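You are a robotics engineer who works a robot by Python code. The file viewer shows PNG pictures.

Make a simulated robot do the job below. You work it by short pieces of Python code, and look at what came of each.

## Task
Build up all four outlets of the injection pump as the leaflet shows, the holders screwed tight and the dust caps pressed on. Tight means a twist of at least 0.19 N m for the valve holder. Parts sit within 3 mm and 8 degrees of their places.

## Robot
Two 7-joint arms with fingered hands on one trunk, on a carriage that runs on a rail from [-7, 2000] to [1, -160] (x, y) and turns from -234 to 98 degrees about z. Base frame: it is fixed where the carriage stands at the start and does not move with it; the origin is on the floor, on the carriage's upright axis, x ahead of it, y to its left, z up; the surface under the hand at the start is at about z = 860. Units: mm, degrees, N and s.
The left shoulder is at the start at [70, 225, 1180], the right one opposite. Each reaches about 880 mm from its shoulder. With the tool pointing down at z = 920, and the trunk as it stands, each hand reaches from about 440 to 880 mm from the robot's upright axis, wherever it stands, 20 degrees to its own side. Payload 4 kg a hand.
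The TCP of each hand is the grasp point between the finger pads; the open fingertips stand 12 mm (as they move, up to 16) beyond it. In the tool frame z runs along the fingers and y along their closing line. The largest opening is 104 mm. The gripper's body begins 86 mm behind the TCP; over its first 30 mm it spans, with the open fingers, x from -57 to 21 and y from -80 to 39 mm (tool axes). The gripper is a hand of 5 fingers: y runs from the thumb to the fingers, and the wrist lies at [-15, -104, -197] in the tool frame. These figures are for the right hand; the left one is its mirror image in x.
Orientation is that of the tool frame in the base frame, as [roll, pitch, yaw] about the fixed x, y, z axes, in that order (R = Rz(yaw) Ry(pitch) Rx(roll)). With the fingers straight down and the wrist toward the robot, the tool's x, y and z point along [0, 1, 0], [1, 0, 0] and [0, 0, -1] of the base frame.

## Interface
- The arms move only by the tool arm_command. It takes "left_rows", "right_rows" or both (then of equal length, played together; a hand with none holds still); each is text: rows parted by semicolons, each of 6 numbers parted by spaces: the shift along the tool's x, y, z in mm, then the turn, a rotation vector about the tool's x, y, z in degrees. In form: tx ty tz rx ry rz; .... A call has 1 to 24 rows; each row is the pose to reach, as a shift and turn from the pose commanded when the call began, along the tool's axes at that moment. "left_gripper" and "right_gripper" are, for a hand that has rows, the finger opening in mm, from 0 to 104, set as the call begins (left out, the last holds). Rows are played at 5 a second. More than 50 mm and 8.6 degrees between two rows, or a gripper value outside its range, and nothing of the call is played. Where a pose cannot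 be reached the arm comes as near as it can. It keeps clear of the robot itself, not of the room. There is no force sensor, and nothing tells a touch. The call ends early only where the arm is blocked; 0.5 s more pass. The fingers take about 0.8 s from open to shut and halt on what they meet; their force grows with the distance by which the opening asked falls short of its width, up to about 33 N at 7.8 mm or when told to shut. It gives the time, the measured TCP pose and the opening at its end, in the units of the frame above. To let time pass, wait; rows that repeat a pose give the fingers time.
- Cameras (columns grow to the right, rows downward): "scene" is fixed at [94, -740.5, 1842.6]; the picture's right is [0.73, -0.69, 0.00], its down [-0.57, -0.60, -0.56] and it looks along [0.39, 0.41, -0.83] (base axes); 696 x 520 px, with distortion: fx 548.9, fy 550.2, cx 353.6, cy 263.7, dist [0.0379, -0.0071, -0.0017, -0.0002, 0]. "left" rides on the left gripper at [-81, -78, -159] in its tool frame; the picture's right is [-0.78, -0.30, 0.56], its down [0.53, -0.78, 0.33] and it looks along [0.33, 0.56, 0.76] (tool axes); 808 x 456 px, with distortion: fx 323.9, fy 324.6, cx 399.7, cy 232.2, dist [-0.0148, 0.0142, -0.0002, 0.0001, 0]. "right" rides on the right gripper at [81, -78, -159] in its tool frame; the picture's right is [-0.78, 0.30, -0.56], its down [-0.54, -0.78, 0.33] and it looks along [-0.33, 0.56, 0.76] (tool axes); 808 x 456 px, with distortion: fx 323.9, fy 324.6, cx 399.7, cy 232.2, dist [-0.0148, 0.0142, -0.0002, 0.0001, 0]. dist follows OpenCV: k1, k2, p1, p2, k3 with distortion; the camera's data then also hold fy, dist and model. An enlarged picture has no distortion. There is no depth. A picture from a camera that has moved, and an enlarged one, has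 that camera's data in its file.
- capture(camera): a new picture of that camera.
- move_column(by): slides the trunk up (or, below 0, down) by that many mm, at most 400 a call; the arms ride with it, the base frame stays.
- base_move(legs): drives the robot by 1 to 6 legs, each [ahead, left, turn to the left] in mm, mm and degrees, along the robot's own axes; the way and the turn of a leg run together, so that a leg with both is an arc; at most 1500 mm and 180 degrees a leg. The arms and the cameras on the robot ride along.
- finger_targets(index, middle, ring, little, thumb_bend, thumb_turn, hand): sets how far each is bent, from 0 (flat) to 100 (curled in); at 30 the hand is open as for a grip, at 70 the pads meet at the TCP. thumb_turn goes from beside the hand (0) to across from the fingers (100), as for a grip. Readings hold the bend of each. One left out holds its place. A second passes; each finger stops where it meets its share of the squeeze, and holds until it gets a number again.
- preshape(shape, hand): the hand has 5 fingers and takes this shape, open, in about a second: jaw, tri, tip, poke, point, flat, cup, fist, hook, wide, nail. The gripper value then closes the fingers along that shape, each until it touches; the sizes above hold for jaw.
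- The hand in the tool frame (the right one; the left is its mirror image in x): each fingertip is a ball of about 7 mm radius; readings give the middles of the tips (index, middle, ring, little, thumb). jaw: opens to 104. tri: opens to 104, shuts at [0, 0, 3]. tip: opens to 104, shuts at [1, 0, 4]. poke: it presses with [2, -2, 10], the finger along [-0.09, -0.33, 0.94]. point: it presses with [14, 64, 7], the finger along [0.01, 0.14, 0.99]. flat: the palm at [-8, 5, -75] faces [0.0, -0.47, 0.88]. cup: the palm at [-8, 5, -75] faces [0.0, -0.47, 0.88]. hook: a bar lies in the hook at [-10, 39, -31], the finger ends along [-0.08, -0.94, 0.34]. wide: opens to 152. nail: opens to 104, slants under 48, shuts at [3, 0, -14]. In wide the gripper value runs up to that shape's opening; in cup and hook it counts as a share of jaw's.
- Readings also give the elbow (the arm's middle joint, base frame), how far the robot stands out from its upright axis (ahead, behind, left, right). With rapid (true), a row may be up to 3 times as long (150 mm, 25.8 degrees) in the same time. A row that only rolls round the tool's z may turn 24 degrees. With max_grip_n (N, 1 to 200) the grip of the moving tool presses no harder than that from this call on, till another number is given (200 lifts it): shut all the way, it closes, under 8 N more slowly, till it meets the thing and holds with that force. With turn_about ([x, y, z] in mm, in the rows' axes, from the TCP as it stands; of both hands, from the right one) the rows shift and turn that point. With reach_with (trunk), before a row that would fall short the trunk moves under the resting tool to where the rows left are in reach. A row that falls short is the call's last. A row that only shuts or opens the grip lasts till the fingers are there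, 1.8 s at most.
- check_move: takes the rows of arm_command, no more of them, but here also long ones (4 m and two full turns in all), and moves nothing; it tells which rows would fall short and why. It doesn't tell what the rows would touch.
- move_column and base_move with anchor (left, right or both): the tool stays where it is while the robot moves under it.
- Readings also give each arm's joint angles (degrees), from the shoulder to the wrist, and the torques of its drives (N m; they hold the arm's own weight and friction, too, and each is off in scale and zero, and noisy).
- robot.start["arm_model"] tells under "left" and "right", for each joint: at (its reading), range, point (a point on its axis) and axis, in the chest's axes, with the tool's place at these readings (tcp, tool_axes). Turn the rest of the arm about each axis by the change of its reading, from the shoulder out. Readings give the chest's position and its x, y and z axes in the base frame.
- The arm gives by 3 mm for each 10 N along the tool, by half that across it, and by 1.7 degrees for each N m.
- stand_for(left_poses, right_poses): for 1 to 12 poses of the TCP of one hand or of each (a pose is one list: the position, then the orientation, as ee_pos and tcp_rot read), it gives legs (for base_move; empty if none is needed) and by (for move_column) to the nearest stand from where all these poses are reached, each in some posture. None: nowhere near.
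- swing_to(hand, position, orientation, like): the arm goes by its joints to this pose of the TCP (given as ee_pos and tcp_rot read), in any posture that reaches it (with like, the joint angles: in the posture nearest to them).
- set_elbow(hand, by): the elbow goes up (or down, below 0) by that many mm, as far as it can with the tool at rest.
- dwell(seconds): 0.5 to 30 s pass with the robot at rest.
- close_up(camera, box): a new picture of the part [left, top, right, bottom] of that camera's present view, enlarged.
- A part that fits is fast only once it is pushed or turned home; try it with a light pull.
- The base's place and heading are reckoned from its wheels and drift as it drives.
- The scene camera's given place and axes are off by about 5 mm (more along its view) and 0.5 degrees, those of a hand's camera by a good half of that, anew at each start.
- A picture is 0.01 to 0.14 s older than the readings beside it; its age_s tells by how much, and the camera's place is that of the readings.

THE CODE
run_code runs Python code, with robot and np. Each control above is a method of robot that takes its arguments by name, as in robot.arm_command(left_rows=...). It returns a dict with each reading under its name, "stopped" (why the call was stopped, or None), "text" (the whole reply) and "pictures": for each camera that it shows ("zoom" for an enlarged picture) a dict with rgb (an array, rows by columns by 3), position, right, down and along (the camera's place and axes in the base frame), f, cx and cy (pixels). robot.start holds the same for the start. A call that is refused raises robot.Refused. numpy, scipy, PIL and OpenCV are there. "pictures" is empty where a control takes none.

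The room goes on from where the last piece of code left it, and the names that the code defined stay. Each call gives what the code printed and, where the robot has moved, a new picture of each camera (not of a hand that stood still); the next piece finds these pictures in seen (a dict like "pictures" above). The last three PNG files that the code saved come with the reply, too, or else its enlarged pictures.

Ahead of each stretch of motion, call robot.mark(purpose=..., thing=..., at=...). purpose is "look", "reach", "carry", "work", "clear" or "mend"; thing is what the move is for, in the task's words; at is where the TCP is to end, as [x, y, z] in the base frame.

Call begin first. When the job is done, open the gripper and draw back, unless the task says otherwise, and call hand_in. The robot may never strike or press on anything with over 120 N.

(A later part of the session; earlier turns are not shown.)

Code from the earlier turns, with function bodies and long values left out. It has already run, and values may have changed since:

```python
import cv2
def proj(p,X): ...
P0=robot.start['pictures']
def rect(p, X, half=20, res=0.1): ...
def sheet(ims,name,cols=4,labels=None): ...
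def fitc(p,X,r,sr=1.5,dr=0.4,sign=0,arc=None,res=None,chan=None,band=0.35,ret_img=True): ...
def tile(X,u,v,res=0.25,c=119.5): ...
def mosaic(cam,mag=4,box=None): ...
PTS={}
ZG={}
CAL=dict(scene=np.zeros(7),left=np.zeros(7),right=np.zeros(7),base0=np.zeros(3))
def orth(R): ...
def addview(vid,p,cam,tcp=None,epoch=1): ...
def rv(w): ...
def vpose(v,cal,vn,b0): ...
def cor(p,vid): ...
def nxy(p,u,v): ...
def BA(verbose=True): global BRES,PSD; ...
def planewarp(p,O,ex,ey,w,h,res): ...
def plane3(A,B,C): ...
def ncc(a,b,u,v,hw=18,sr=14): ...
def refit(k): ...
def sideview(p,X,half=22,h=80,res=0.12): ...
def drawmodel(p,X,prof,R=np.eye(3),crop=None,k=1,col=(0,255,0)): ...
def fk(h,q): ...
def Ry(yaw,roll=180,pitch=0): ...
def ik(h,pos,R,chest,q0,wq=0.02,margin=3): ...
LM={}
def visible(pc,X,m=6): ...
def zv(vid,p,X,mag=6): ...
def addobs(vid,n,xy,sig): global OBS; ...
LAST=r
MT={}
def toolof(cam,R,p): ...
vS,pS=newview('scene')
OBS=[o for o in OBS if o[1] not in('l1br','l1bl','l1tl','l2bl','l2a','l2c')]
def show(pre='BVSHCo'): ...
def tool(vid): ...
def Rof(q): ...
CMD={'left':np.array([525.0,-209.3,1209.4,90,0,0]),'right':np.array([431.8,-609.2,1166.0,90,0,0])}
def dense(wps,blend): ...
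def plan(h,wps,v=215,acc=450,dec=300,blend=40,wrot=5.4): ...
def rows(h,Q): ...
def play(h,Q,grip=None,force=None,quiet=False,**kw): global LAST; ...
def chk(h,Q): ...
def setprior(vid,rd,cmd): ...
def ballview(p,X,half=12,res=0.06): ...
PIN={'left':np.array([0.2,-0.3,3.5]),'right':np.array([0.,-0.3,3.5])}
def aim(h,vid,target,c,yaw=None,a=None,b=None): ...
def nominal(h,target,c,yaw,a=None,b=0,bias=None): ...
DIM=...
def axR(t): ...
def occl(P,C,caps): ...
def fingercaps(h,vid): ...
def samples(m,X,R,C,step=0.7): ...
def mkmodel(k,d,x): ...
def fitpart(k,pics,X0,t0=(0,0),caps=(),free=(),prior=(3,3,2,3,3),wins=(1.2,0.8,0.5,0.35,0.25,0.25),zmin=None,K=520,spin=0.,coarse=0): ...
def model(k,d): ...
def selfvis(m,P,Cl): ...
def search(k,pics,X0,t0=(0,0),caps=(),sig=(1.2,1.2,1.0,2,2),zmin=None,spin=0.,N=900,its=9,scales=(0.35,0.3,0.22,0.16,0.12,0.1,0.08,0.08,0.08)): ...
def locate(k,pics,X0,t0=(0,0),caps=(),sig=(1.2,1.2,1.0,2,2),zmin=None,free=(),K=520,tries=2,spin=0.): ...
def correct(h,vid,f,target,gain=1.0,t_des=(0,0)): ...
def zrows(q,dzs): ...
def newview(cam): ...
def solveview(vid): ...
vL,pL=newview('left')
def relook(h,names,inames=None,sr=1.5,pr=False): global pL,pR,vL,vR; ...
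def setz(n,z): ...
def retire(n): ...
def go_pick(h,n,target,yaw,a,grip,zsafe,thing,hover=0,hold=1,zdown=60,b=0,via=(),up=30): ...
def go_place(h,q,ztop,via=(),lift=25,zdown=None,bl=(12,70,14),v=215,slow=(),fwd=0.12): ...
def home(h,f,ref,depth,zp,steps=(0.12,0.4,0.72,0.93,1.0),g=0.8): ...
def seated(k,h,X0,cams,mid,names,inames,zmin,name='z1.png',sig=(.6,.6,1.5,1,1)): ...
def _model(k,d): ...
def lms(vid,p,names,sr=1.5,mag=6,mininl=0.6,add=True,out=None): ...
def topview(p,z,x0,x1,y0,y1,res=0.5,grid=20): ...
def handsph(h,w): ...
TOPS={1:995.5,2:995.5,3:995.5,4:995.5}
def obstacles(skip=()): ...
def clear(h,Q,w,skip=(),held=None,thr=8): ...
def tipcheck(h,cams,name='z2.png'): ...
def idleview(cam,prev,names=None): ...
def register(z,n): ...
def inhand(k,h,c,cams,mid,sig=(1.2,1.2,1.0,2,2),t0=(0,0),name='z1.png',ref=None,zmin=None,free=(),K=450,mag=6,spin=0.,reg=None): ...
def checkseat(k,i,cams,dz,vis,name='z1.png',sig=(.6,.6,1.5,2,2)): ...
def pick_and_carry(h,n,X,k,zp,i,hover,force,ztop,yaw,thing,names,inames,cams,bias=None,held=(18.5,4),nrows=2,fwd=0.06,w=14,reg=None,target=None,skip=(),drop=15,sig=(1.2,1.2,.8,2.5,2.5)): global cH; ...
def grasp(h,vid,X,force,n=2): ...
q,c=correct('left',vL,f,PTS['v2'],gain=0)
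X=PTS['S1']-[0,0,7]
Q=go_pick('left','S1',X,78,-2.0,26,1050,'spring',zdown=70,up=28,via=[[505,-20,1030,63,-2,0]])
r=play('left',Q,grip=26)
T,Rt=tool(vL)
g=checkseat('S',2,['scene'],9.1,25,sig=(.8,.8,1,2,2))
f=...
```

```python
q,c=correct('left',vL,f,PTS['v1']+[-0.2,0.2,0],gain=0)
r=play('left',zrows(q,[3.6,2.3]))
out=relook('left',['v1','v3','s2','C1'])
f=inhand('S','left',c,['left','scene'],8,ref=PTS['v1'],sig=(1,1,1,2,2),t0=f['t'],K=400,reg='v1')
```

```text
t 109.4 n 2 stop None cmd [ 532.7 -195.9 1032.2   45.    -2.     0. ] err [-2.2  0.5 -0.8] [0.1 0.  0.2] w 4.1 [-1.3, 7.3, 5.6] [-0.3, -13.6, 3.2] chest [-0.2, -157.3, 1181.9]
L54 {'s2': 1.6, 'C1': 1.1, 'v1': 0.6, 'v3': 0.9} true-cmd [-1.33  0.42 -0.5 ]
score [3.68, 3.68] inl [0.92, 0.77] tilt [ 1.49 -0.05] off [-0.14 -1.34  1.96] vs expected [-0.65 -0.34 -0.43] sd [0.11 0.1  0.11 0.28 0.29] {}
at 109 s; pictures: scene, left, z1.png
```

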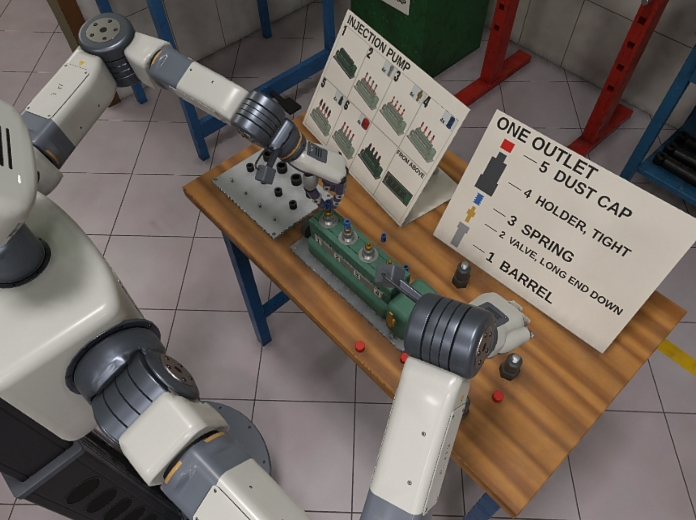

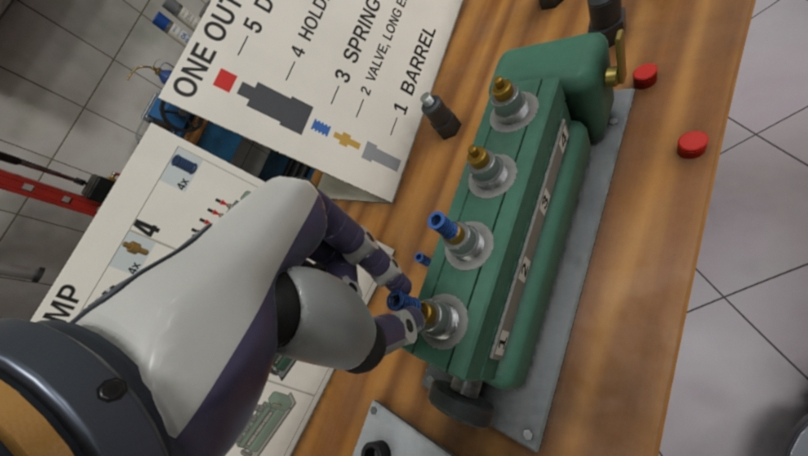

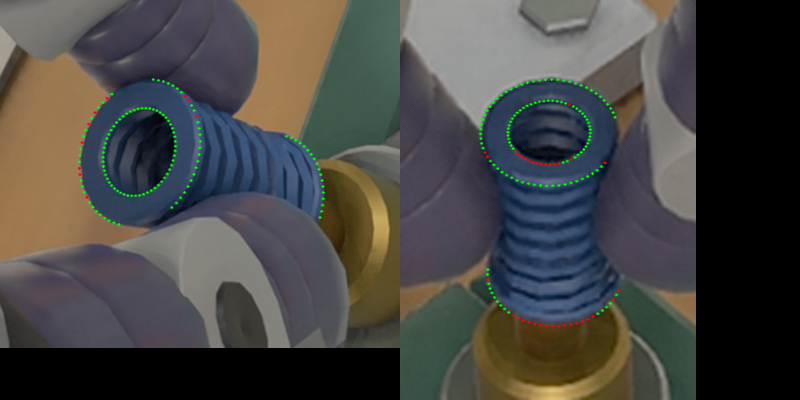

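```python
OBS=[o for o in OBS if not(o[0]==vL and o[1] in('v1','s2'))]
out=([],[]); lms(vL,pL,['v4','C2','S3'],out=out); print(out[1],solveview(vL),tool(vL)[0]-CMD['left'][:3])
f2=inhand('S','left',c,['left','scene'],8,ref=PTS['v1'],sig=(1,1,1,2,2),t0=f['t'],K=400)
T,Rt=tool(vL); print(T+Rt@c-PTS['v1'])
sheet([drawmodel(z,PTS['v1']-[0,0,30.1],[(13,7.16),(21.1,7.16),(22.1,6.2),(22.1,3.16)],crop=50,k=450) for z in f2['pics']],'z2.png',2)
```

```text
['L54 C2 r8.54 i0.78', 'L54 S3 r3.64 i0.96', 'L54 v4 i0.95'] {'C1': 0.8, 'v3': 0.3, 'C2': 0.6, 'S3': 0.5, 'v4': 0.4} [-1.5  0.5 -0.3]
score [3.81, 3.81] inl [0.98, 0.91] tilt [ 1.56 -0.05] off [-0.02 -1.23  1.87] vs expected [-0.39 -0.19 -0.13] sd [0.1  0.09 0.1  0.28 0.28] {}
[ 0.4 -1.1  1.7]
at 109 s; pictures: z1.png, z2.png
```

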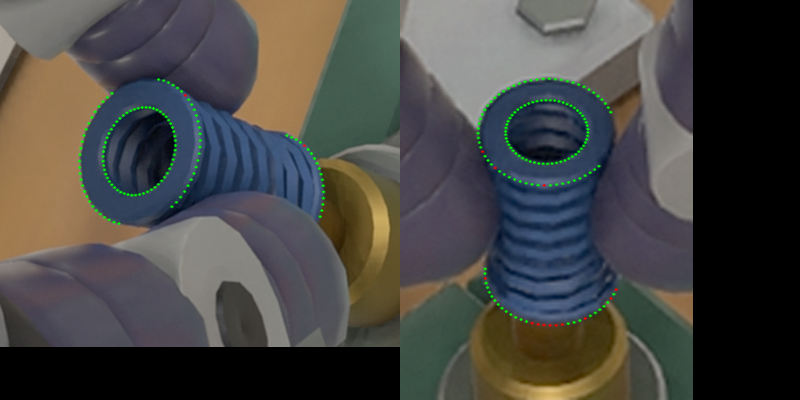

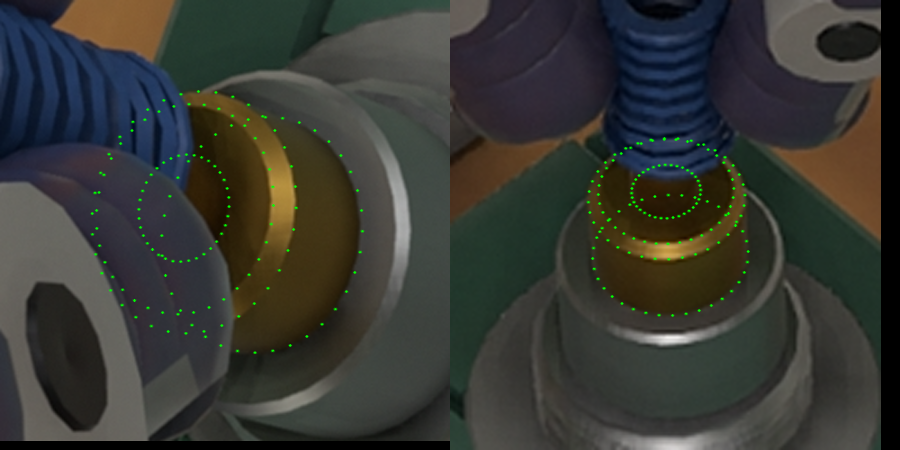

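```python
q,c=correct('left',vL,f2,PTS['v1']+[-0.35,0.05,0],gain=0)
r=play('left',zrows(q,[1.8,1.0,-0.3,-2,-4]))
out=relook('left',['v3','v4','C1','S3'])
f=inhand('S','left',c,['left','scene'],8,ref=PTS['v1'],sig=(.8,.8,1.5,2.5,2.5),t0=f['t'],K=400)
```

```text
t 110.8 n 5 stop None cmd [ 532.4 -194.7 1026.3   45.    -2.     0. ] err [ 0.3 -1.  -0. ] [0.1 0.  0.2] w 4.1 [-1.3, 7.3, 5.6] [-0.3, -13.6, 3.2] chest [-0.2, -157.3, 1181.9]
L55 {'C1': 0.7, 'S3': 0.4, 'v3': 0.3, 'v4': 0.5} true-cmd [-0.57  0.01  0.55]
score [3.78, 3.78] inl [0.97, 0.82] tilt [1.54 0.11] off [ 0.56 -0.42 -3.15] vs expected [-0.05 -0.03 -0.  ] sd [0.11 0.1  0.1  0.29 0.3 ] {}
at 111 s; pictures: scene, left, z1.png
```

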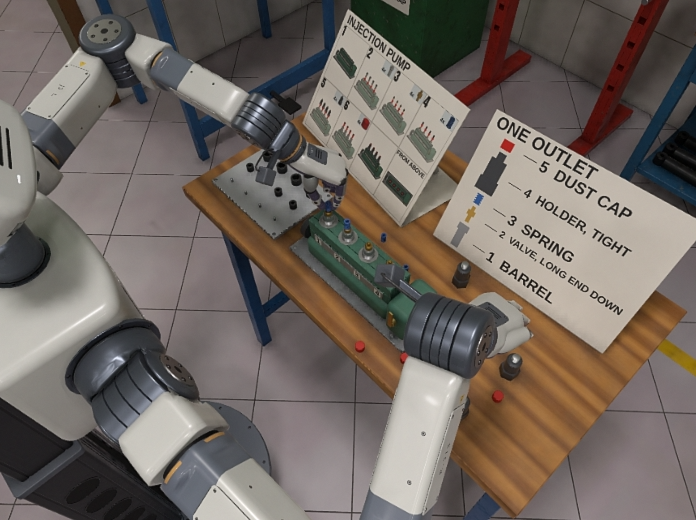

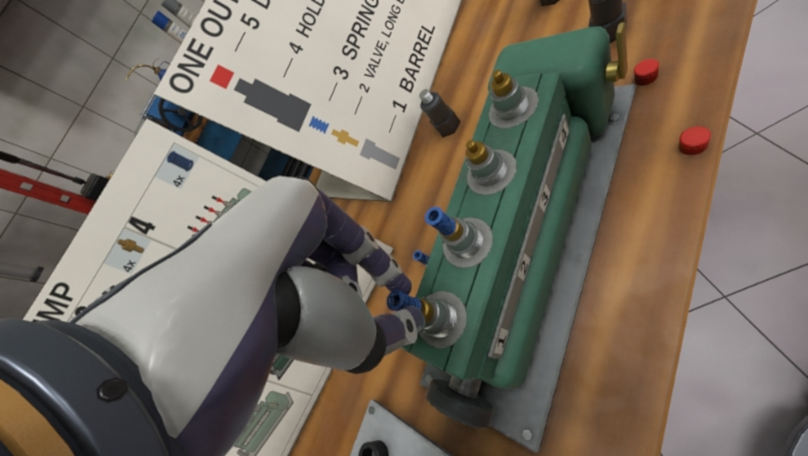

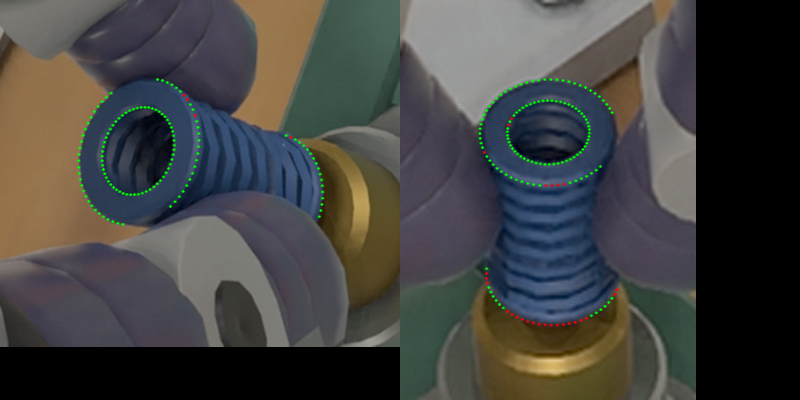

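```python
r=home('left',f,PTS['v1'],7.8,14,steps=(0.5,1.0),g=0.6)
TOPS[1]=1025
def campose(h,q):
    Rt=Rof(q); R=MT[h][0]@Rt.T; p=dict(P0[h]); p.update(position=q[:3]+Rt@MT[h][1],right=R[0],down=R[1],along=R[2]); return p
for q in ([530,70,1170,45,-2,0],[530,70,1170,50,-2,-12],[530,70,1170,50,10,-12],[520,70,1150,50,12,-8],[500,60,1170,45,8,-8]):
    q=np.array(q,float); p=campose('left',q)
    w=CMD['left'].copy(); w[2]=1060
    print(q,p['position'],proj(p,[PTS['o4']+[0,0,85],PTS['o4'],PTS['o1']+[0,0,85],PTS['o1'],PTS['S3'],PTS['C1']]).round().tolist(),chk('left',np.array([w,q]))[:22].strip())
keep=CMD['right'].copy()
for n,yaws in (('S3',(175,185,195,205)),('S4',(170,180,190,200))):
    for y in yaws:
        X=PTS[n]-[0,0,7]; CMD['right']=keep
        q=nominal('right',X,np.array([0,-.2,3.6]),y,a=-2.0); w=q.copy(); w[2]=1060
        t=chk('right',np.array([w,q])); qq,e,el=ik('right',X,Ry(y),np.array([0,-156,1180]),np.array([60,30,-60,70,95,-75,-60.]),0.002)
        print(n,y,t[:22].strip(),qq.round(),el.round(),end=' ')
        CMD['right']=w; clear('right',[q],26,skip=(n,'table'),thr=22)
CMD['right']=keep
```

```text
t 111.6 n 2 stop None cmd [ 532.1 -194.2 1021.7   45.    -2.     0. ] err [-0.1  0.4  0.2] [ 0.1 -0.1  0.4] w 4.1 [-1.3, 7.3, 5.6] [-0.3, -13.6, 3.2] chest [-0.2, -157.3, 1181.9]
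[ 530.   70. 1170.   45.   -2.    0.] [ 413.7   71.8 1326.2] [[601.0, -78.0], [607.0, -4.0], [556.0, 60.0], [571.0, 115.0], [519.0, 132.0], [724.0, 21.0]] left hand would fall s
[ 530.   70. 1170.   50.   -2.  -12.] [ 436.    88.2 1339.6] [[618.0, -8.0], [608.0, 57.0], [563.0, 102.0], [562.0, 155.0], [507.0, 160.0], [694.0, 105.0]] every row is in reach
[ 530.   70. 1170.   50.   10.  -12.] [ 464.4   66.4 1353.3] [[607.0, -73.0], [589.0, 3.0], [547.0, 63.0], [541.0, 116.0], [482.0, 116.0], [665.0, 56.0]] every row is in reach
[ 520.   70. 1150.   50.   12.   -8.] [ 451.    53.4 1331.3] [[609.0, -145.0], [591.0, -48.0], [539.0, 23.0], [538.0, 84.0], [479.0, 88.0], [680.0, 8.0]] every row is in reach
[ 500.   60. 1170.   45.    8.   -8.] [ 420.9   57.9 1348. ] [[544.0, -70.0], [544.0, 1.0], [498.0, 63.0], [507.0, 114.0], [459.0, 120.0], [630.0, 41.0]] every row is in reach
S3 175 every row is in reach [ 67.  24. -64.  61.  94. -71. -58.] [ 365. -503. 1062.] clearance: ['out3-cam 6.1@1.0', 'out4-cam 13.1@1.0']
S3 185 every row is in reach [ 69.  21. -66.  54.  99. -77. -70.] [ 376. -484. 1071.] clearance: ['out3-cam 20.2@1.0', 'out4-cam 12.3@1.0']
S3 195 every row is in reach [ 72.  17. -68.  45. 103. -83. -82.] [ 386. -462. 1082.] clearance: ['out4-cam 21.9@1.0']
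S3 205 every row is in reach [ 74.  12. -70.  35. 105. -89. -95.] [ 396. -433. 1094.] clearance: []
S4 170 every row is in reach [ 62.  38. -61.  72.  96. -71. -56.] [ 321. -576. 1059.] clearance: ['pbase-ttip 12.9@1.0', 'plow-tbase 21.7@1.0', 'gov-tbase2 15.7@1.0', 'out4-cam 21.6@1.0']
S4 180 every row is in reach [ 65.  35. -64.  66. 101. -76. -68.] [ 334. -564. 1067.] clearance: ['pbase-ttip 16.4@1.0']
S4 190 every row is in reach [ 68.  33. -67.  60. 105. -82. -79.] [ 348. -548. 1077.] clearance: ['pbase-itip 14.0@1.0']
S4 200 every row is in reach [ 71.  29. -71.  53. 108. -87. -90.] [ 362. -530. 1088.] clearance: ['pbase-itip 10.7@1.0', 'plow-iprox 18.2@1.0']
at 112 s; pictures: scene, left
```

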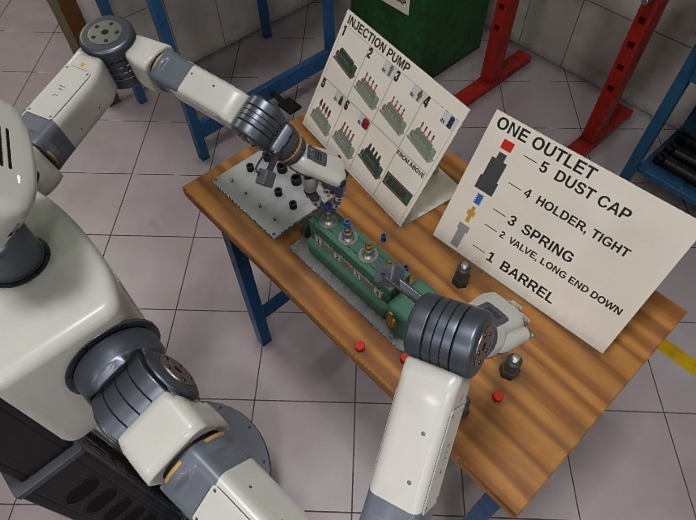

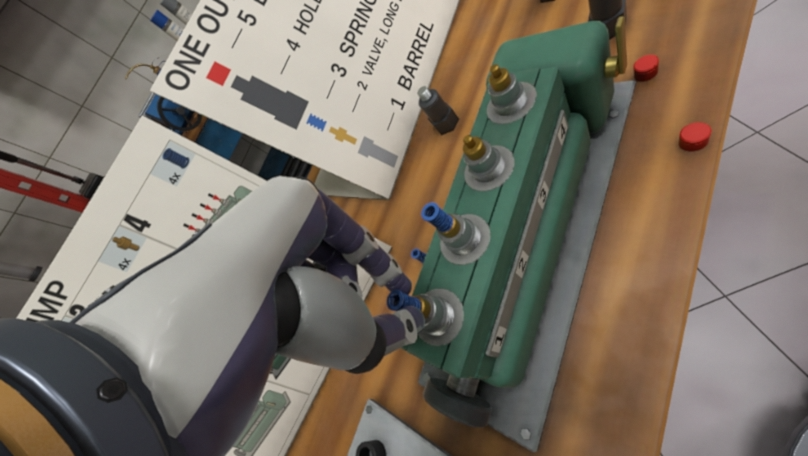

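```python
for q in ([545,50,1150,52,-14,-14],[535,50,1150,55,-16,-16],[520,45,1140,55,-15,-18]):
    q=np.array(q,float); p=campose('left',q)
    w=CMD['left'].copy(); w[2]=1060
    qq,e,el=ik('left',q[:3],Rof(q),np.array([0,-156,1180]),np.array(LAST['left_joint angles']),0.01)
    print(q,p['position'],proj(p,[PTS['o4']+[0,0,85],PTS['o4'],PTS['o1']+[0,0,85],PTS['o1'],PTS['S3'],PTS['C1']]).round().tolist(),chk('left',np.array([w,q]))[:22].strip(),qq.round(),el.round())
park=np.array([520,45,1140,55,-15,-18.])
w=CMD['left'].copy(); w[2]=1058
QL=plan('left',[w,park],blend=[18]); QL=np.vstack([CMD['left'],QL]); print(len(QL),chk('left',QL)[:22]); clear('left',QL,26,skip=('out1',),thr=15)
PIN['right']=np.array([0.2,-0.2,3.6])
X=PTS['S3']-[0,0,7]
q=nominal('right',X+[0,0,26],PIN['right'],190,a=-2.0); w=q.copy(); w[2]=1075
QR=plan('right',[w,q],blend=[70]); print(QR[:,:4].T); print(chk('right',QR)[:22]); clear('right',QR,26,skip=('S3',),thr=20)
```

```text
[ 545.   50. 1150.   52.  -14.  -14.] [ 427.1   87.8 1300.3] [[655.0, 46.0], [647.0, 111.0], [594.0, 144.0], [595.0, 204.0], [536.0, 211.0], [750.0, 166.0]] every row is in reach [  64.   53.  -30.  106.  -90.   78. -169.] [ 267.  336. 1103.]
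[ 535.   50. 1150.   55.  -16.  -16.] [ 414.    88.8 1297.6] [[664.0, 64.0], [655.0, 128.0], [595.0, 157.0], [595.0, 217.0], [539.0, 222.0], [758.0, 190.0]] every row is in reach [  90.   69.  -69.  110.  -76.   55. -168.] [ 212.  379. 1188.]
[ 520.   45. 1140.   55.  -15.  -18.] [ 404.3   87.4 1290.8] [[641.0, 66.0], [632.0, 129.0], [572.0, 153.0], [572.0, 213.0], [520.0, 218.0], [727.0, 191.0]] every row is in reach [  89.   70.  -69.  112.  -75.   54. -166.] [ 203.  382. 1186.]
11 every row is in reach

clearance: []
[[ 436.   446.8  462.9  479.3  495.7  512.1  528.5  544.9  561.3  577.8  594.2  610.6  627.   639.2  641.8  641.8  641.8  641.8  641.8]
 [-602.  -583.2 -555.3 -526.8 -498.3 -469.9 -441.4 -412.9 -384.4 -356.  -327.5 -299.  -270.5 -249.4 -244.8 -244.8 -244.8 -244.8 -244.8]
 [1164.2 1159.5 1152.5 1145.4 1138.3 1131.2 1124.1 1117.  1109.9 1102.8 1095.7 1088.4 1073.3 1039.7  998.1  957.4  927.   908.1  900.6]
 [  92.    97.1  104.8  112.6  120.4  128.2  136.   143.9  151.7  159.5  167.3  175.1  182.9  188.7  190.   190.   190.   190.   190. ]]
every row is in reach

clearance: []
at 112 s; pictures: scene
```

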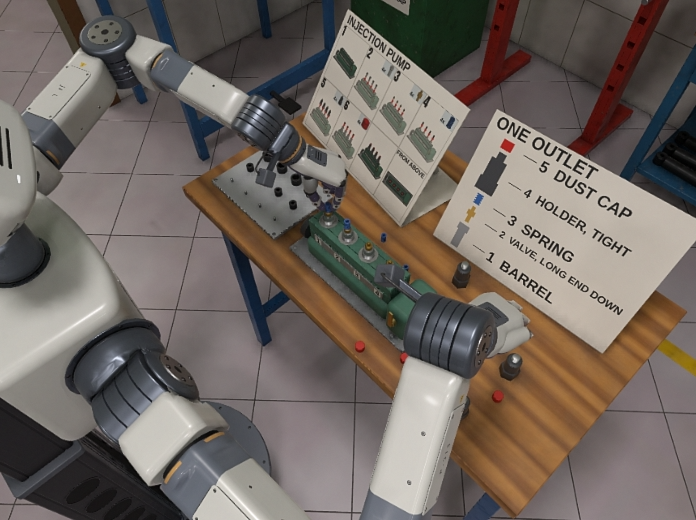

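```python
def play2(QL,QR,gl=None,gr=None,force=None):
    global LAST
    n=max(len(QL),len(QR)); QL=np.vstack([QL]+[QL[-1]]*(n-len(QL))); QR=np.vstack([QR]+[QR[-1]]*(n-len(QR)))
    a=dict(left_rows=rows('left',QL),right_rows=rows('right',QR))
    if gl is not None: a['left_gripper']=gl
    if gr is not None: a['right_gripper']=gr
    if force is not None: a['max_grip_n']=force
    r=robot.arm_command(**a); LAST=r; CMD['left']=QL[-1].copy(); CMD['right']=QR[-1].copy()
    for h in ('left','right'):
        print(h,r['stopped'],CMD[h],'err',np.array(r[h+'_ee_pos'])-CMD[h][:3],r[h+'_tcp_rot'],r[h+'_gripper_width'],r[h+'_joint angles'],r[h+'_elbow'])
    print(r['time'],r['chest position'])
    if r['stopped']: raise RuntimeError(r['text'])
    return r
robot.mark(purpose='reach',thing='spring',at=nominal('right',X,PIN['right'],190,a=-2.0)[:3].tolist())
r=robot.preshape(shape='tip',hand='right'); print(r['right_shape'],r['right_fingertips'],r['left_gripper_width'])
r=play2(QL,QR,26,26); print(r['right_fingertips'])
g=checkseat('S',1,['scene'],9.1,25,sig=(.8,.8,1,2,2),name='z3.png')
PTS['s1']=g['X']+[0,0,19.8]; PTS['s1'][2]=PTS['s2'][2]; LM['s1']=dict(r=3.68,s=0.1); ZG['s1']='s'
```

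```text
tip [[0.4, 57.5, 3.4], [-9.3, -3.0, -43.2], [-24.7, -7.2, -52.3], [-35.4, -8.8, -54.8], [0.6, -59.5, 2.1]] 4.0
left None [ 520.   45. 1140.   55.  -15.  -18.] err [-1.4  0.5  0.1] [164.4, 17.8, 52.3] 25.8 [95.8, 71.1, -77.6, 112.5, -72.9, 51.7, -167.8] [198.1, 381.2, 1201.9]
right None [ 641.8 -244.8  900.6  190.    -2.     0. ] err [ 0.2  1.2 -1. ] [177.8, -0.1, -170.2] 25.0 [63.7, 14.0, -42.1, 50.7, 82.2, -91.6, -74.8] [376.2, -450.8, 1050.6]
117.1 [-0.0, -157.4, 1182.4]
[[0.8, 19.0, 3.9], [-9.2, -4.5, -47.2], [-24.9, -6.3, -55.7], [-37.3, -7.6, -61.2], [-0.5, -21.9, 3.4]]
seat S 1 inl [0.93] tilt [-0.02 -0.03] off [ 0.29 -0.47  0.05] sd [0.21 0.24 0.36]
at 117 s; pictures: scene, right, left, z3.png
```

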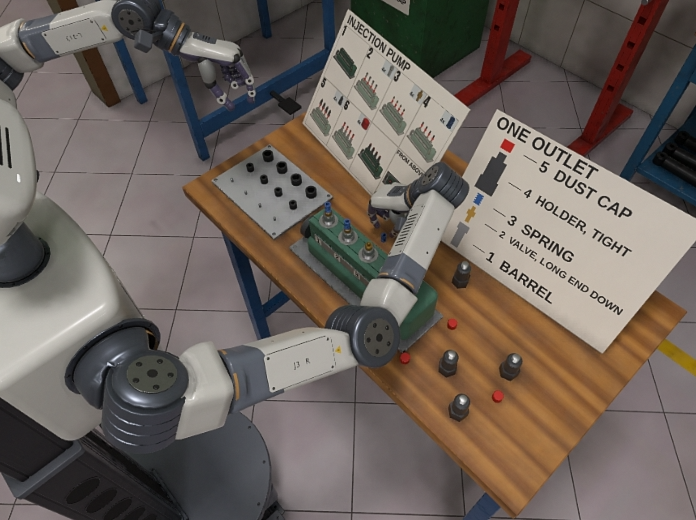

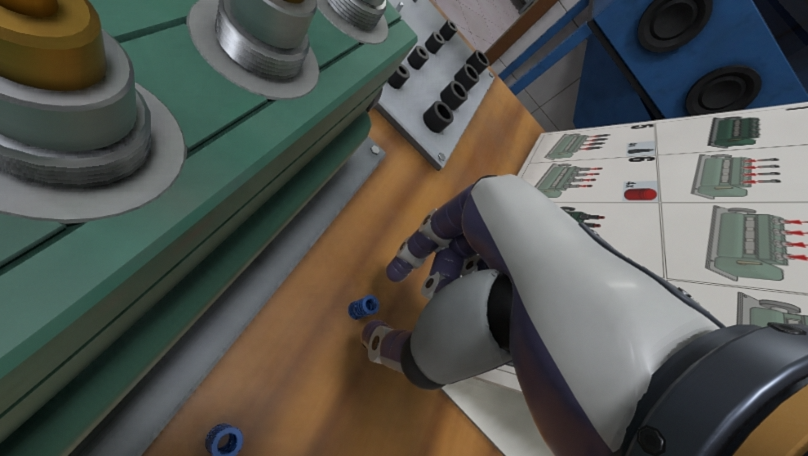

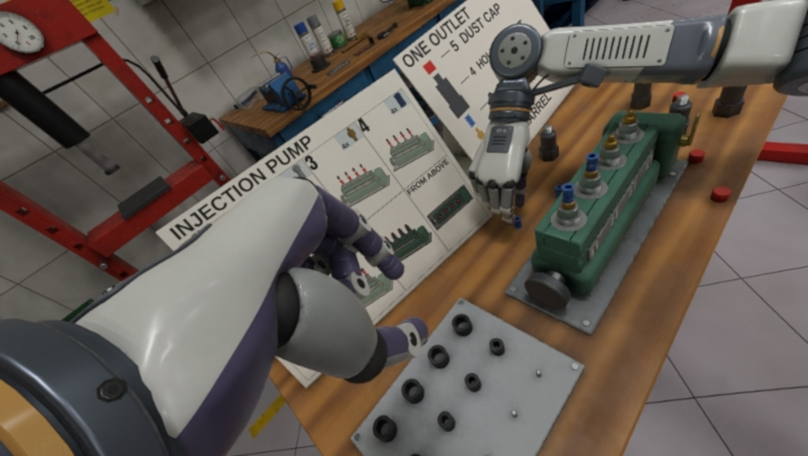

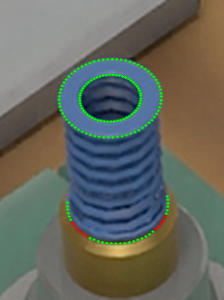

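```python
out=([],[])
vL,pL=newview('left'); vR,pR=newview('right')
lms('S',pS,['s1'],sr=1.0,out=out)
lms(vL,pL,['s1','s2','v3','v4','C1','C2','S3','S4','H1'],sr=2.5,out=out)
lms(vR,pR,['S3','S4'],sr=3,out=out)
BA(False); print(out[1]); print({k:round(float(np.linalg.norm(v)),1) for k,v in BRES.items() if k[0] in(vL,vR)})
with np.printoptions(precision=2): print(CAL['left'],CAL['right'],tool(vR)[0]-CMD['right'][:3],tool(vL)[0]-CMD['left'][:3])
T,Rt=tool(vR); ims=[]
for k in (0,4):
    Xf=T+Rt@np.array(LAST['right_fingertips'][k])
    for vid,p,m in ((vR,pR,6),('S',pS,8)):
        im,ex,ey=ballview(zv(vid,p,Xf,m),Xf); ims.append(im); print(k,vid,'right in tool',(Rt.T@ex).round(2).tolist(),'down',(Rt.T@ey).round(2).tolist())
sheet(ims,'z2.png',4)
zl=zv(vL,pL,[540,-380,1040],3); zs=zv('S',pS,[540,-380,1040],4)
E=np.array(LAST['right_elbow']); Wr=T+Rt@[-15,-104,-197]
ims=[]
for z in (zl,zs):
    im=np.ascontiguousarray(z['rgb']).copy()
    for t in np.linspace(0,1,11):
        for dz,col in ((0,(0,255,0)),(-30,(255,255,0)),(-45,(255,0,0))):
            u,v=proj(z,E+(Wr-E)*t+[0,0,dz])[0]; cv2.circle(im,(int(u),int(v)),3,col,-1)
    ims.append(im)
sheet(ims,'z1.png',2); print(E,Wr)
```

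```text
['S s1 r3.69 i0.97', 'L56 s1 r3.58 i0.97', 'L56 s2 r3.57 i0.86', 'L56 C1 r8.48 i0.85', 'L56 C2 r8.45 i0.76', 'L56 S3 r3.65 i0.82', 'L56 S4 r3.60 i0.97', 'L56 H1 r7.01 i0.78', 'L56 v3 i0.90', 'L56 v4 i0.85', 'R57 S3 r3.65 i0.91', 'R57 S4 r3.62 i0.93']
{('L56', 's1'): 0.1, ('L56', 's2'): 0.0, ('L56', 'C1'): 0.1, ('L56', 'C2'): 0.3, ('L56', 'S3'): 0.7, ('L56', 'S4'): 0.4, ('L56', 'H1'): 0.1, ('L56', 'v3'): 0.1, ('L56', 'v4'): 0.4, ('R57', 'S3'): 0.0, ('R57', 'S4'): 0.2}
[ 3.48 -2.59  1.81 -0.01 -0.14 -0.09 -0.01] [ 0.85 -2.11  5.38  0.26 -0.24 -0.31  0.01] [ 0.64  0.56 -0.39] [-1.    0.48  0.05]
0 R57 right in tool [-0.78, 0.29, -0.55] down [-0.49, -0.84, 0.24]
0 S right in tool [-0.58, -0.81, -0.06] down [0.63, -0.5, 0.6]
4 R57 right in tool [-0.8, 0.33, -0.51] down [-0.42, -0.9, 0.08]
4 S right in tool [-0.57, -0.82, -0.08] down [0.63, -0.5, 0.59]
[ 376.2 -450.8 1050.6] [ 676.7 -351.4 1093.1]
at 117 s; pictures: z2.png, z1.png
```

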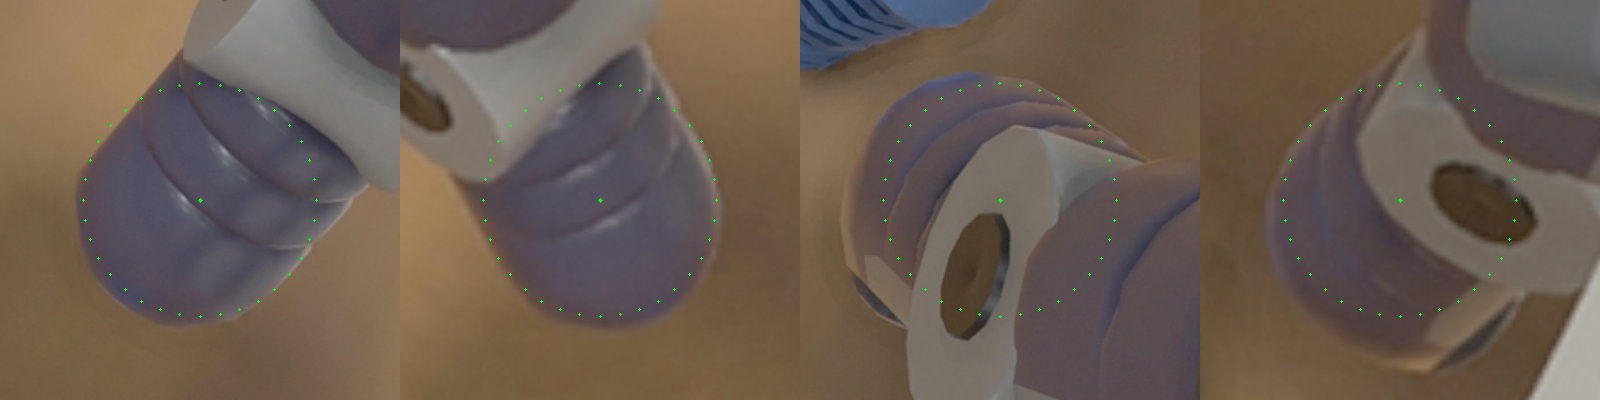

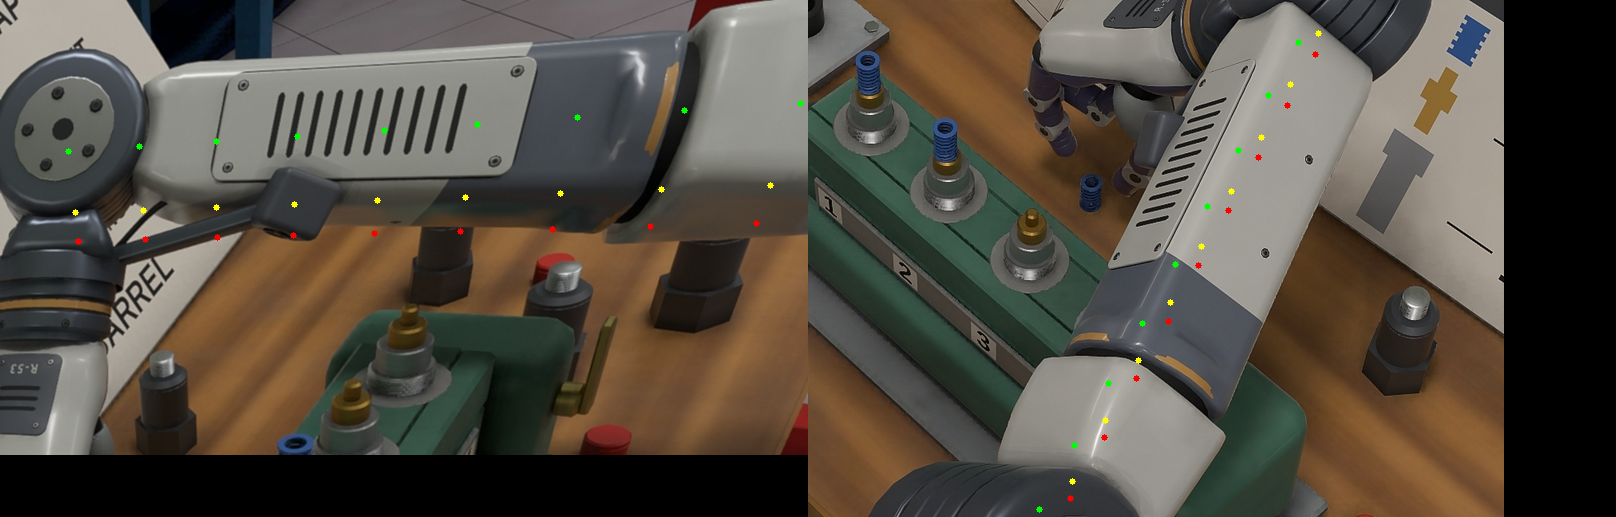

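```python
PIN['right']=np.array([0.5,-1.1,4.2])
X=PTS['S3']-[0,0,7]
q=aim('right',vR,X,PIN['right'],a=-1.6); print(q)
r=robot.set_elbow(hand='right',by=45); LAST=r; print(r['stopped'],r['right_elbow'],r['right_joint angles'],r['right_ee_pos'],r['chest position'])
assert r['right_elbow'][2]>1080
w=q.copy(); w[2]+=15
Q=plan('right',[w,q],blend=6,acc=250,dec=150); clear('right',Q,26,skip=('S3',),thr=20)
r=play('right',Q); print(r['right_elbow'],r['right_joint angles'])
out=relook('right',['S3','S4'],pr=True,sr=2.5)
T,Rt=tool(vR); print(Rt.T@(X-T)-PIN['right'])
tipcheck('right',['right','scene'])
```

```text
[ 640.6 -245.   875.9  190.    -1.6    0. ]
None [381.9, -480.2, 1090.5] [73.0, 20.1, -68.2, 50.5, 105.5, -80.6, -75.5] [643.8, -244.0, 900.9] [0.5, -157.1, 1181.5]
clearance: ['table-ttip 6.1@4.0', 'out4-cam 17.1@4.0']
t 119.4 n 4 stop None cmd [ 640.6 -245.   875.9  190.    -1.6    0. ] err [0.8 1.7 1.2] [ 0.2 -0.1 -0.1] w 25.0 [0.8, 19.0, 3.9] [-0.5, -21.9, 3.4] chest [0.4, -157.0, 1181.5]
[383.1, -477.9, 1081.5] [70.8, 19.7, -68.2, 50.1, 104.1, -78.8, -76.9]
R58 {'S3': 0.2} true-cmd [0.62 1.2  0.67]
['R58 S3 r3.66 i0.81']
[ 0.1 -0.7  1. ]
at 119 s; pictures: scene, right, z2.png
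```

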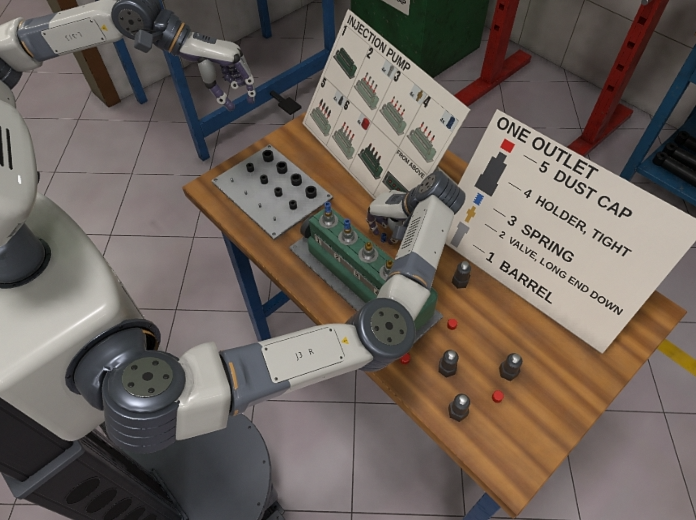

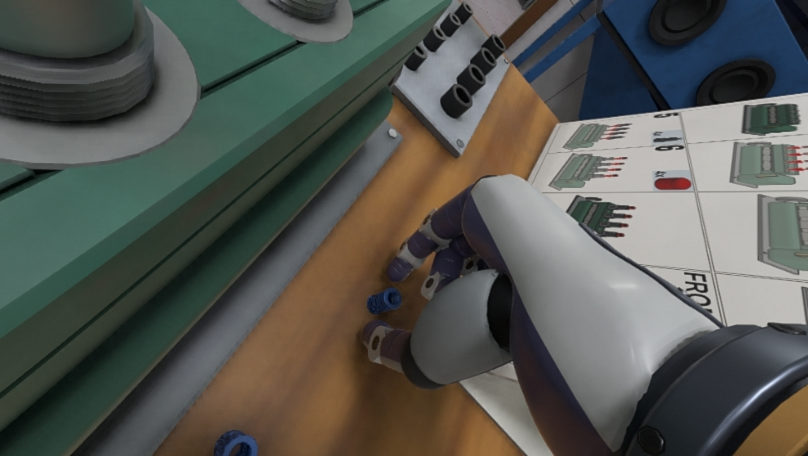

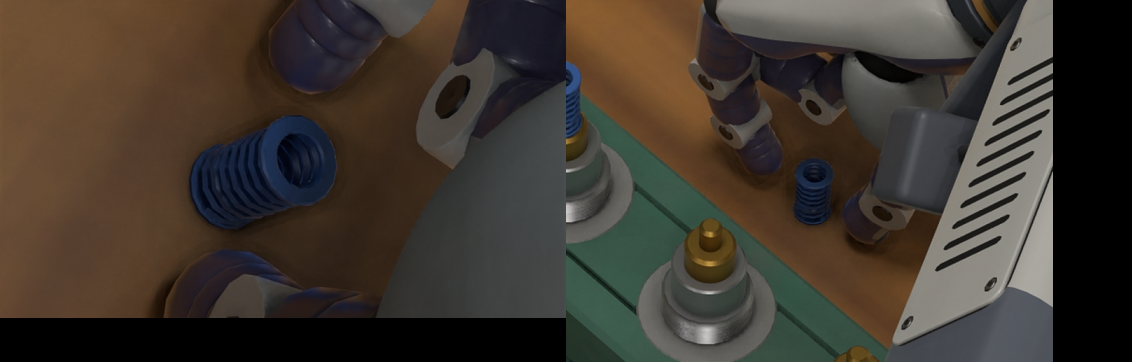

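```python
T,Rt=tool(vR); cS=Rt.T@(PTS['S3']-[0,0,19.8]-T); print(cS)
r=grasp('right',vR,X,5,n=0); retire('S3')
out=relook('right',['S4'])
f=inhand('S','right',cS,['right','scene'],8,ref=PTS['S3']-[0,0,19.8],sig=(1.2,1.2,.6,3,3),K=400)
```

```text
[ 0.7 -2.2 18. ]
t 121.0 n 1 stop None cmd [ 640.6 -245.   875.9  190.    -1.6    0. ] err [0.7 1.5 1.2] [ 0.2 -0.1 -0.1] w 8.7 [0.5, 10.8, 4.3] [0.1, -12.2, 2.8] chest [0.4, -157.1, 1181.5]
R59 None true-cmd [0.68 0.87 0.59]
score [2.76, 2.76] inl [0.93, 0.65] tilt [-0.93 -0.27] off [ 0.46  1.18 -0.54] vs expected [-0.66  1.4   0.5 ] sd [0.11 0.15 0.23 0.31 0.23] {}
at 121 s; pictures: scene, right, z1.png
```

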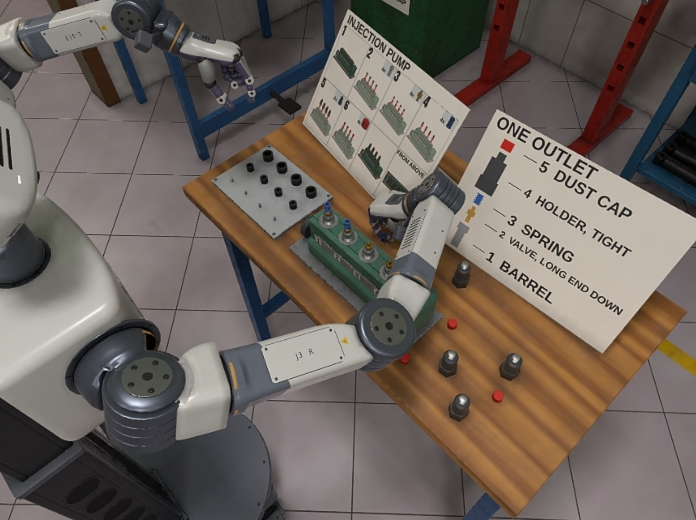

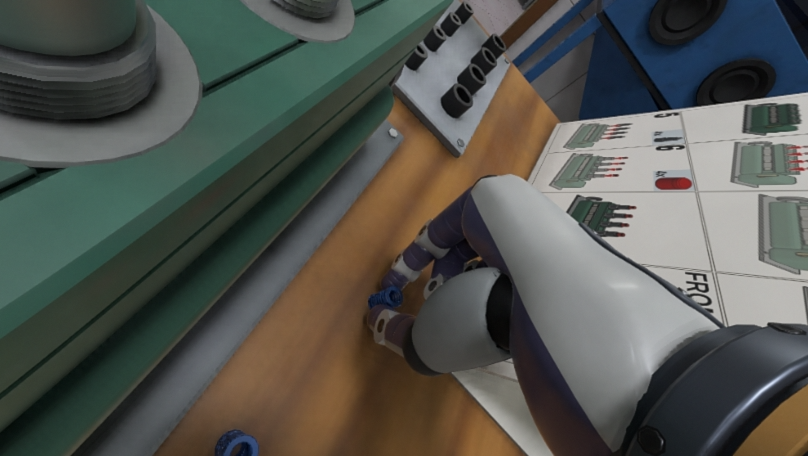

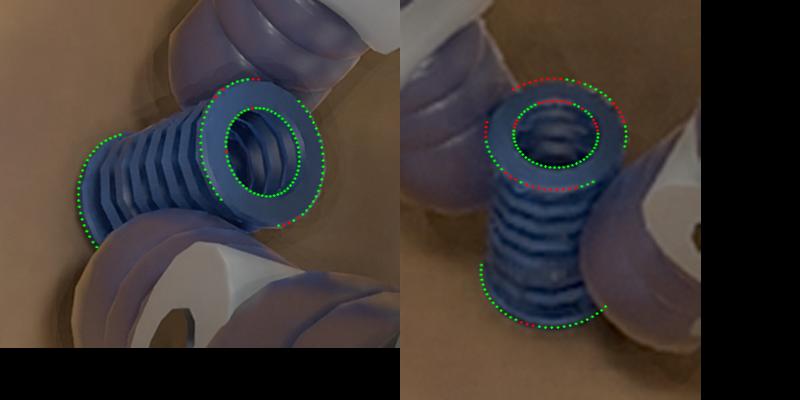

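```python
T,Rt=tool(vR); cH=Rt.T@(f['X']-T); cH[2]=17.8; print(cH)
q=nominal('right',PTS['v3']+[0,0,4],cH,140,a=-1.6,bias=np.array([0.2,0.3,0.]))
Q=go_place('right',q,1056,fwd=0.08); print(Q[:,:4].T); clear('right',Q,12,held=(14,6),skip=('table',),thr=15)
robot.mark(purpose='carry',thing='spring',at=(q[:3]-[0,0,12]).tolist())
r=play('right',Q); print(r['right_elbow'],r['right_joint angles'])
out=relook('right',['s1','s2','v3','v4','C1'],['s1','s2','v3','v4','C1'],pr=True,sr=2.5)
BA(False); print({k:round(float(np.linalg.norm(v)),1) for k,v in BRES.items() if k[0] in(vL,vR)},CAL['right'],tool(vR)[0]-CMD['right'][:3])
f=inhand('S','right',cH,['right','left'],8,ref=PTS['v3'],sig=(1.2,1.2,1,2.5,2.5),K=400,reg='v3')
```

```text
[ 0.  -0.8 17.8]
[[ 640.6  640.1  638.   635.7  627.5  611.4  595.3  579.2  563.6  550.7  540.6  533.3  531.8  531.8]
 [-245.  -245.3 -246.5 -247.8 -252.5 -261.8 -271.1 -280.4 -289.3 -296.8 -302.6 -306.9 -307.7 -307.7]
 [ 885.1  909.8  947.9  987.8 1026.3 1047.3 1054.5 1056.  1056.  1056.  1055.7 1050.  1039.  1034.6]
 [ 190.   189.8  188.8  187.7  184.   176.6  169.2  161.8  154.6  148.7  144.   140.7  140.   140. ]]
clearance: ['out3-held 4.1@14.0']
t 124.2 n 14 stop None cmd [ 531.8 -307.7 1034.6  140.    -1.6    0. ] err [0.7 0.2 0.4] [0.1 0.  0.1] w 8.7 [0.5, 10.8, 4.3] [0.1, -12.2, 2.8] chest [1.0, -156.8, 1174.6]
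[281.9, -644.4, 1149.9] [81.8, 54.4, -70.3, 111.0, 86.4, -65.4, 6.0]
R60 {'s1': 0.6, 's2': 0.3, 'v3': 0.1, 'v4': 0.6} true-cmd [0.8  0.62 0.63]
L61 {'s1': 0.3, 's2': 0.2, 'C1': 0.1, 'v3': 0.1}
['R60 s1 r3.63 i1.00', 'R60 s2 r3.64 i1.00', 'R60 v3 i0.80', 'R60 v4 i0.98', 'L61 s1 r3.59 i0.93', 'L61 s2 r3.57 i0.91', 'L61 C1 r8.48 i0.86', 'L61 v3 i0.84', 'L61 v4 i0.49 X']
{('R60', 's1'): 0.4, ('R60', 's2'): 0.2, ('R60', 'v3'): 0.1, ('R60', 'v4'): 0.4, ('L61', 's1'): 0.2, ('L61', 's2'): 0.1, ('L61', 'C1'): 0.0, ('L61', 'v3'): 0.2} [ 1.1 -2.2  5.2  0.3 -0.2 -0.3  0. ] [0.7 0.6 0.6]
score [3.13, 3.13] inl [0.91, 0.59] tilt [-1.3   1.29] off [-0.56 -0.02  5.57] vs expected [ 0.53 -0.94 -1.27] sd [0.1  0.1  0.05 0.31 0.3 ] {}
at 124 s; pictures: scene, right, z1.png
```

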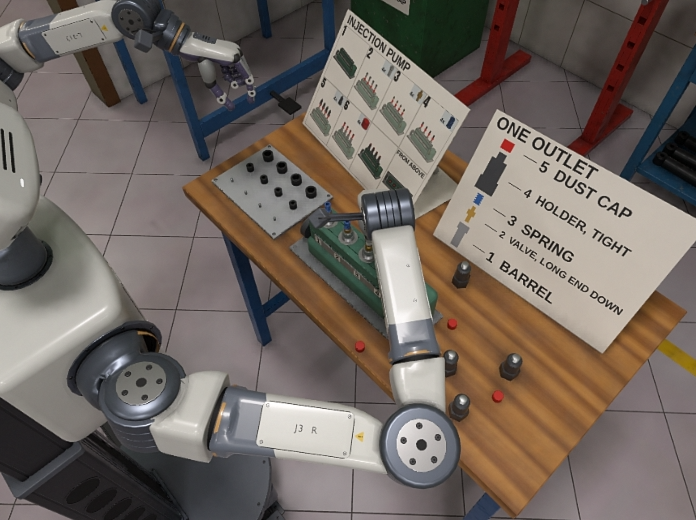

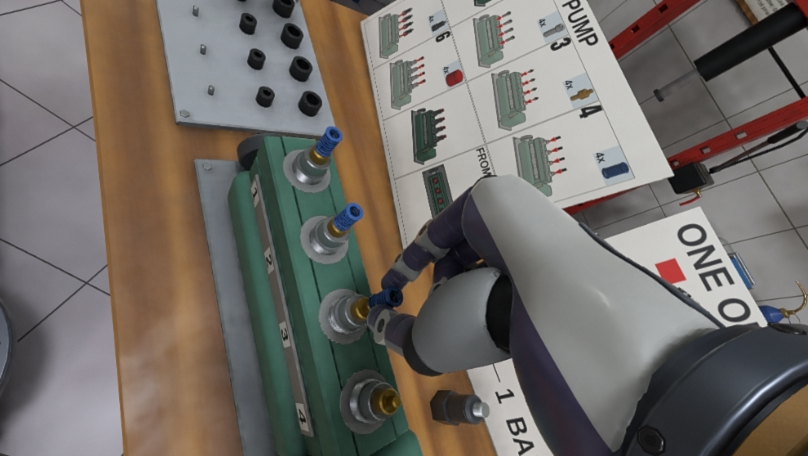

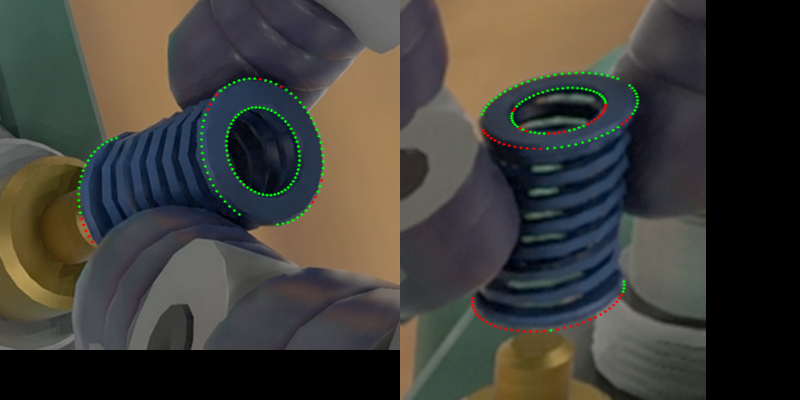

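```python
g=fitpart('S',f['pics'],f['X'],f['t'],caps=fingercaps('right',vR),free=('L','r','ri'),prior=(1,1,1,3,3),wins=(0.7,0.6,0.45,0.3,0.25),K=600)
with np.printoptions(precision=2): print(g['inl'],g['X']-PTS['v3'],g['t'],g['dims'])
sheet(g['ims'],'z1.png',2)
```

```text
[np.float64(0.94), np.float64(0.76)] [-0.69  0.08  6.06] [-1.06  1.68] {'L': np.float64(19.31), 'r': np.float64(6.1), 'ri': np.float64(3.63)}
at 124 s; pictures: z1.png
```

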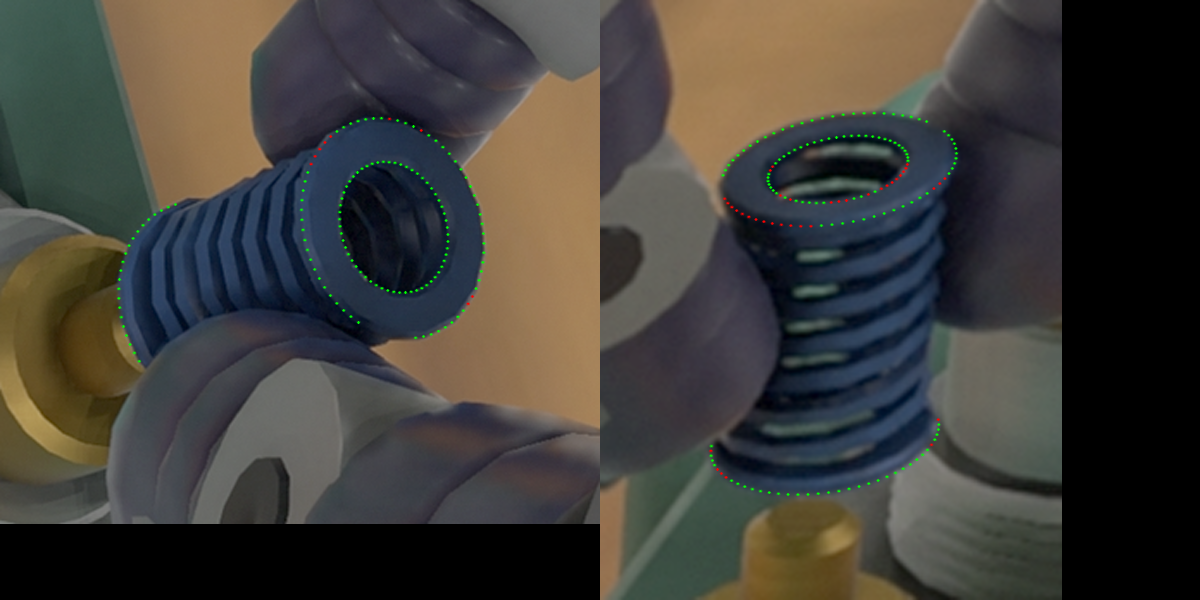

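```python
DIM['S']['L']=19.4
q,c=correct('right',vR,g,PTS['v3']+[0.1,0.1,0.4],gain=0)
r=play('right',zrows(q,[4,2,0.3,-1.5,-4]))
out=relook('right',['s1','s2','v4'],['s1','s2','C1'])
f=inhand('S','right',c,['right','left'],8,ref=PTS['v3'],sig=(.8,.8,1.5,2.5,2.5),t0=g['t'],K=400)
```

```text
t 125.7 n 5 stop None cmd [ 532.6 -307.7 1024.9  140.    -1.6   -0. ] err [ 0.1  0.6 -0.4] [0.2 0.1 0.2] w 8.7 [0.5, 10.8, 4.3] [0.1, -12.2, 2.8] chest [0.8, -157.0, 1174.7]
R62 {'s1': 0.4, 's2': 0.3, 'v4': 0.4} true-cmd [ 0.55 -0.24  0.05]
L63 {'s1': 0.3, 's2': 0.3, 'C1': 0.2}
score [3.31, 3.31] inl [0.96, 0.69] tilt [-0.74  2.08] off [-0.19 -0.64 -4.24] vs expected [0.09 0.01 0.13] sd [0.08 0.08 0.05 0.26 0.25] {}
at 126 s; pictures: scene, right, z1.png
```

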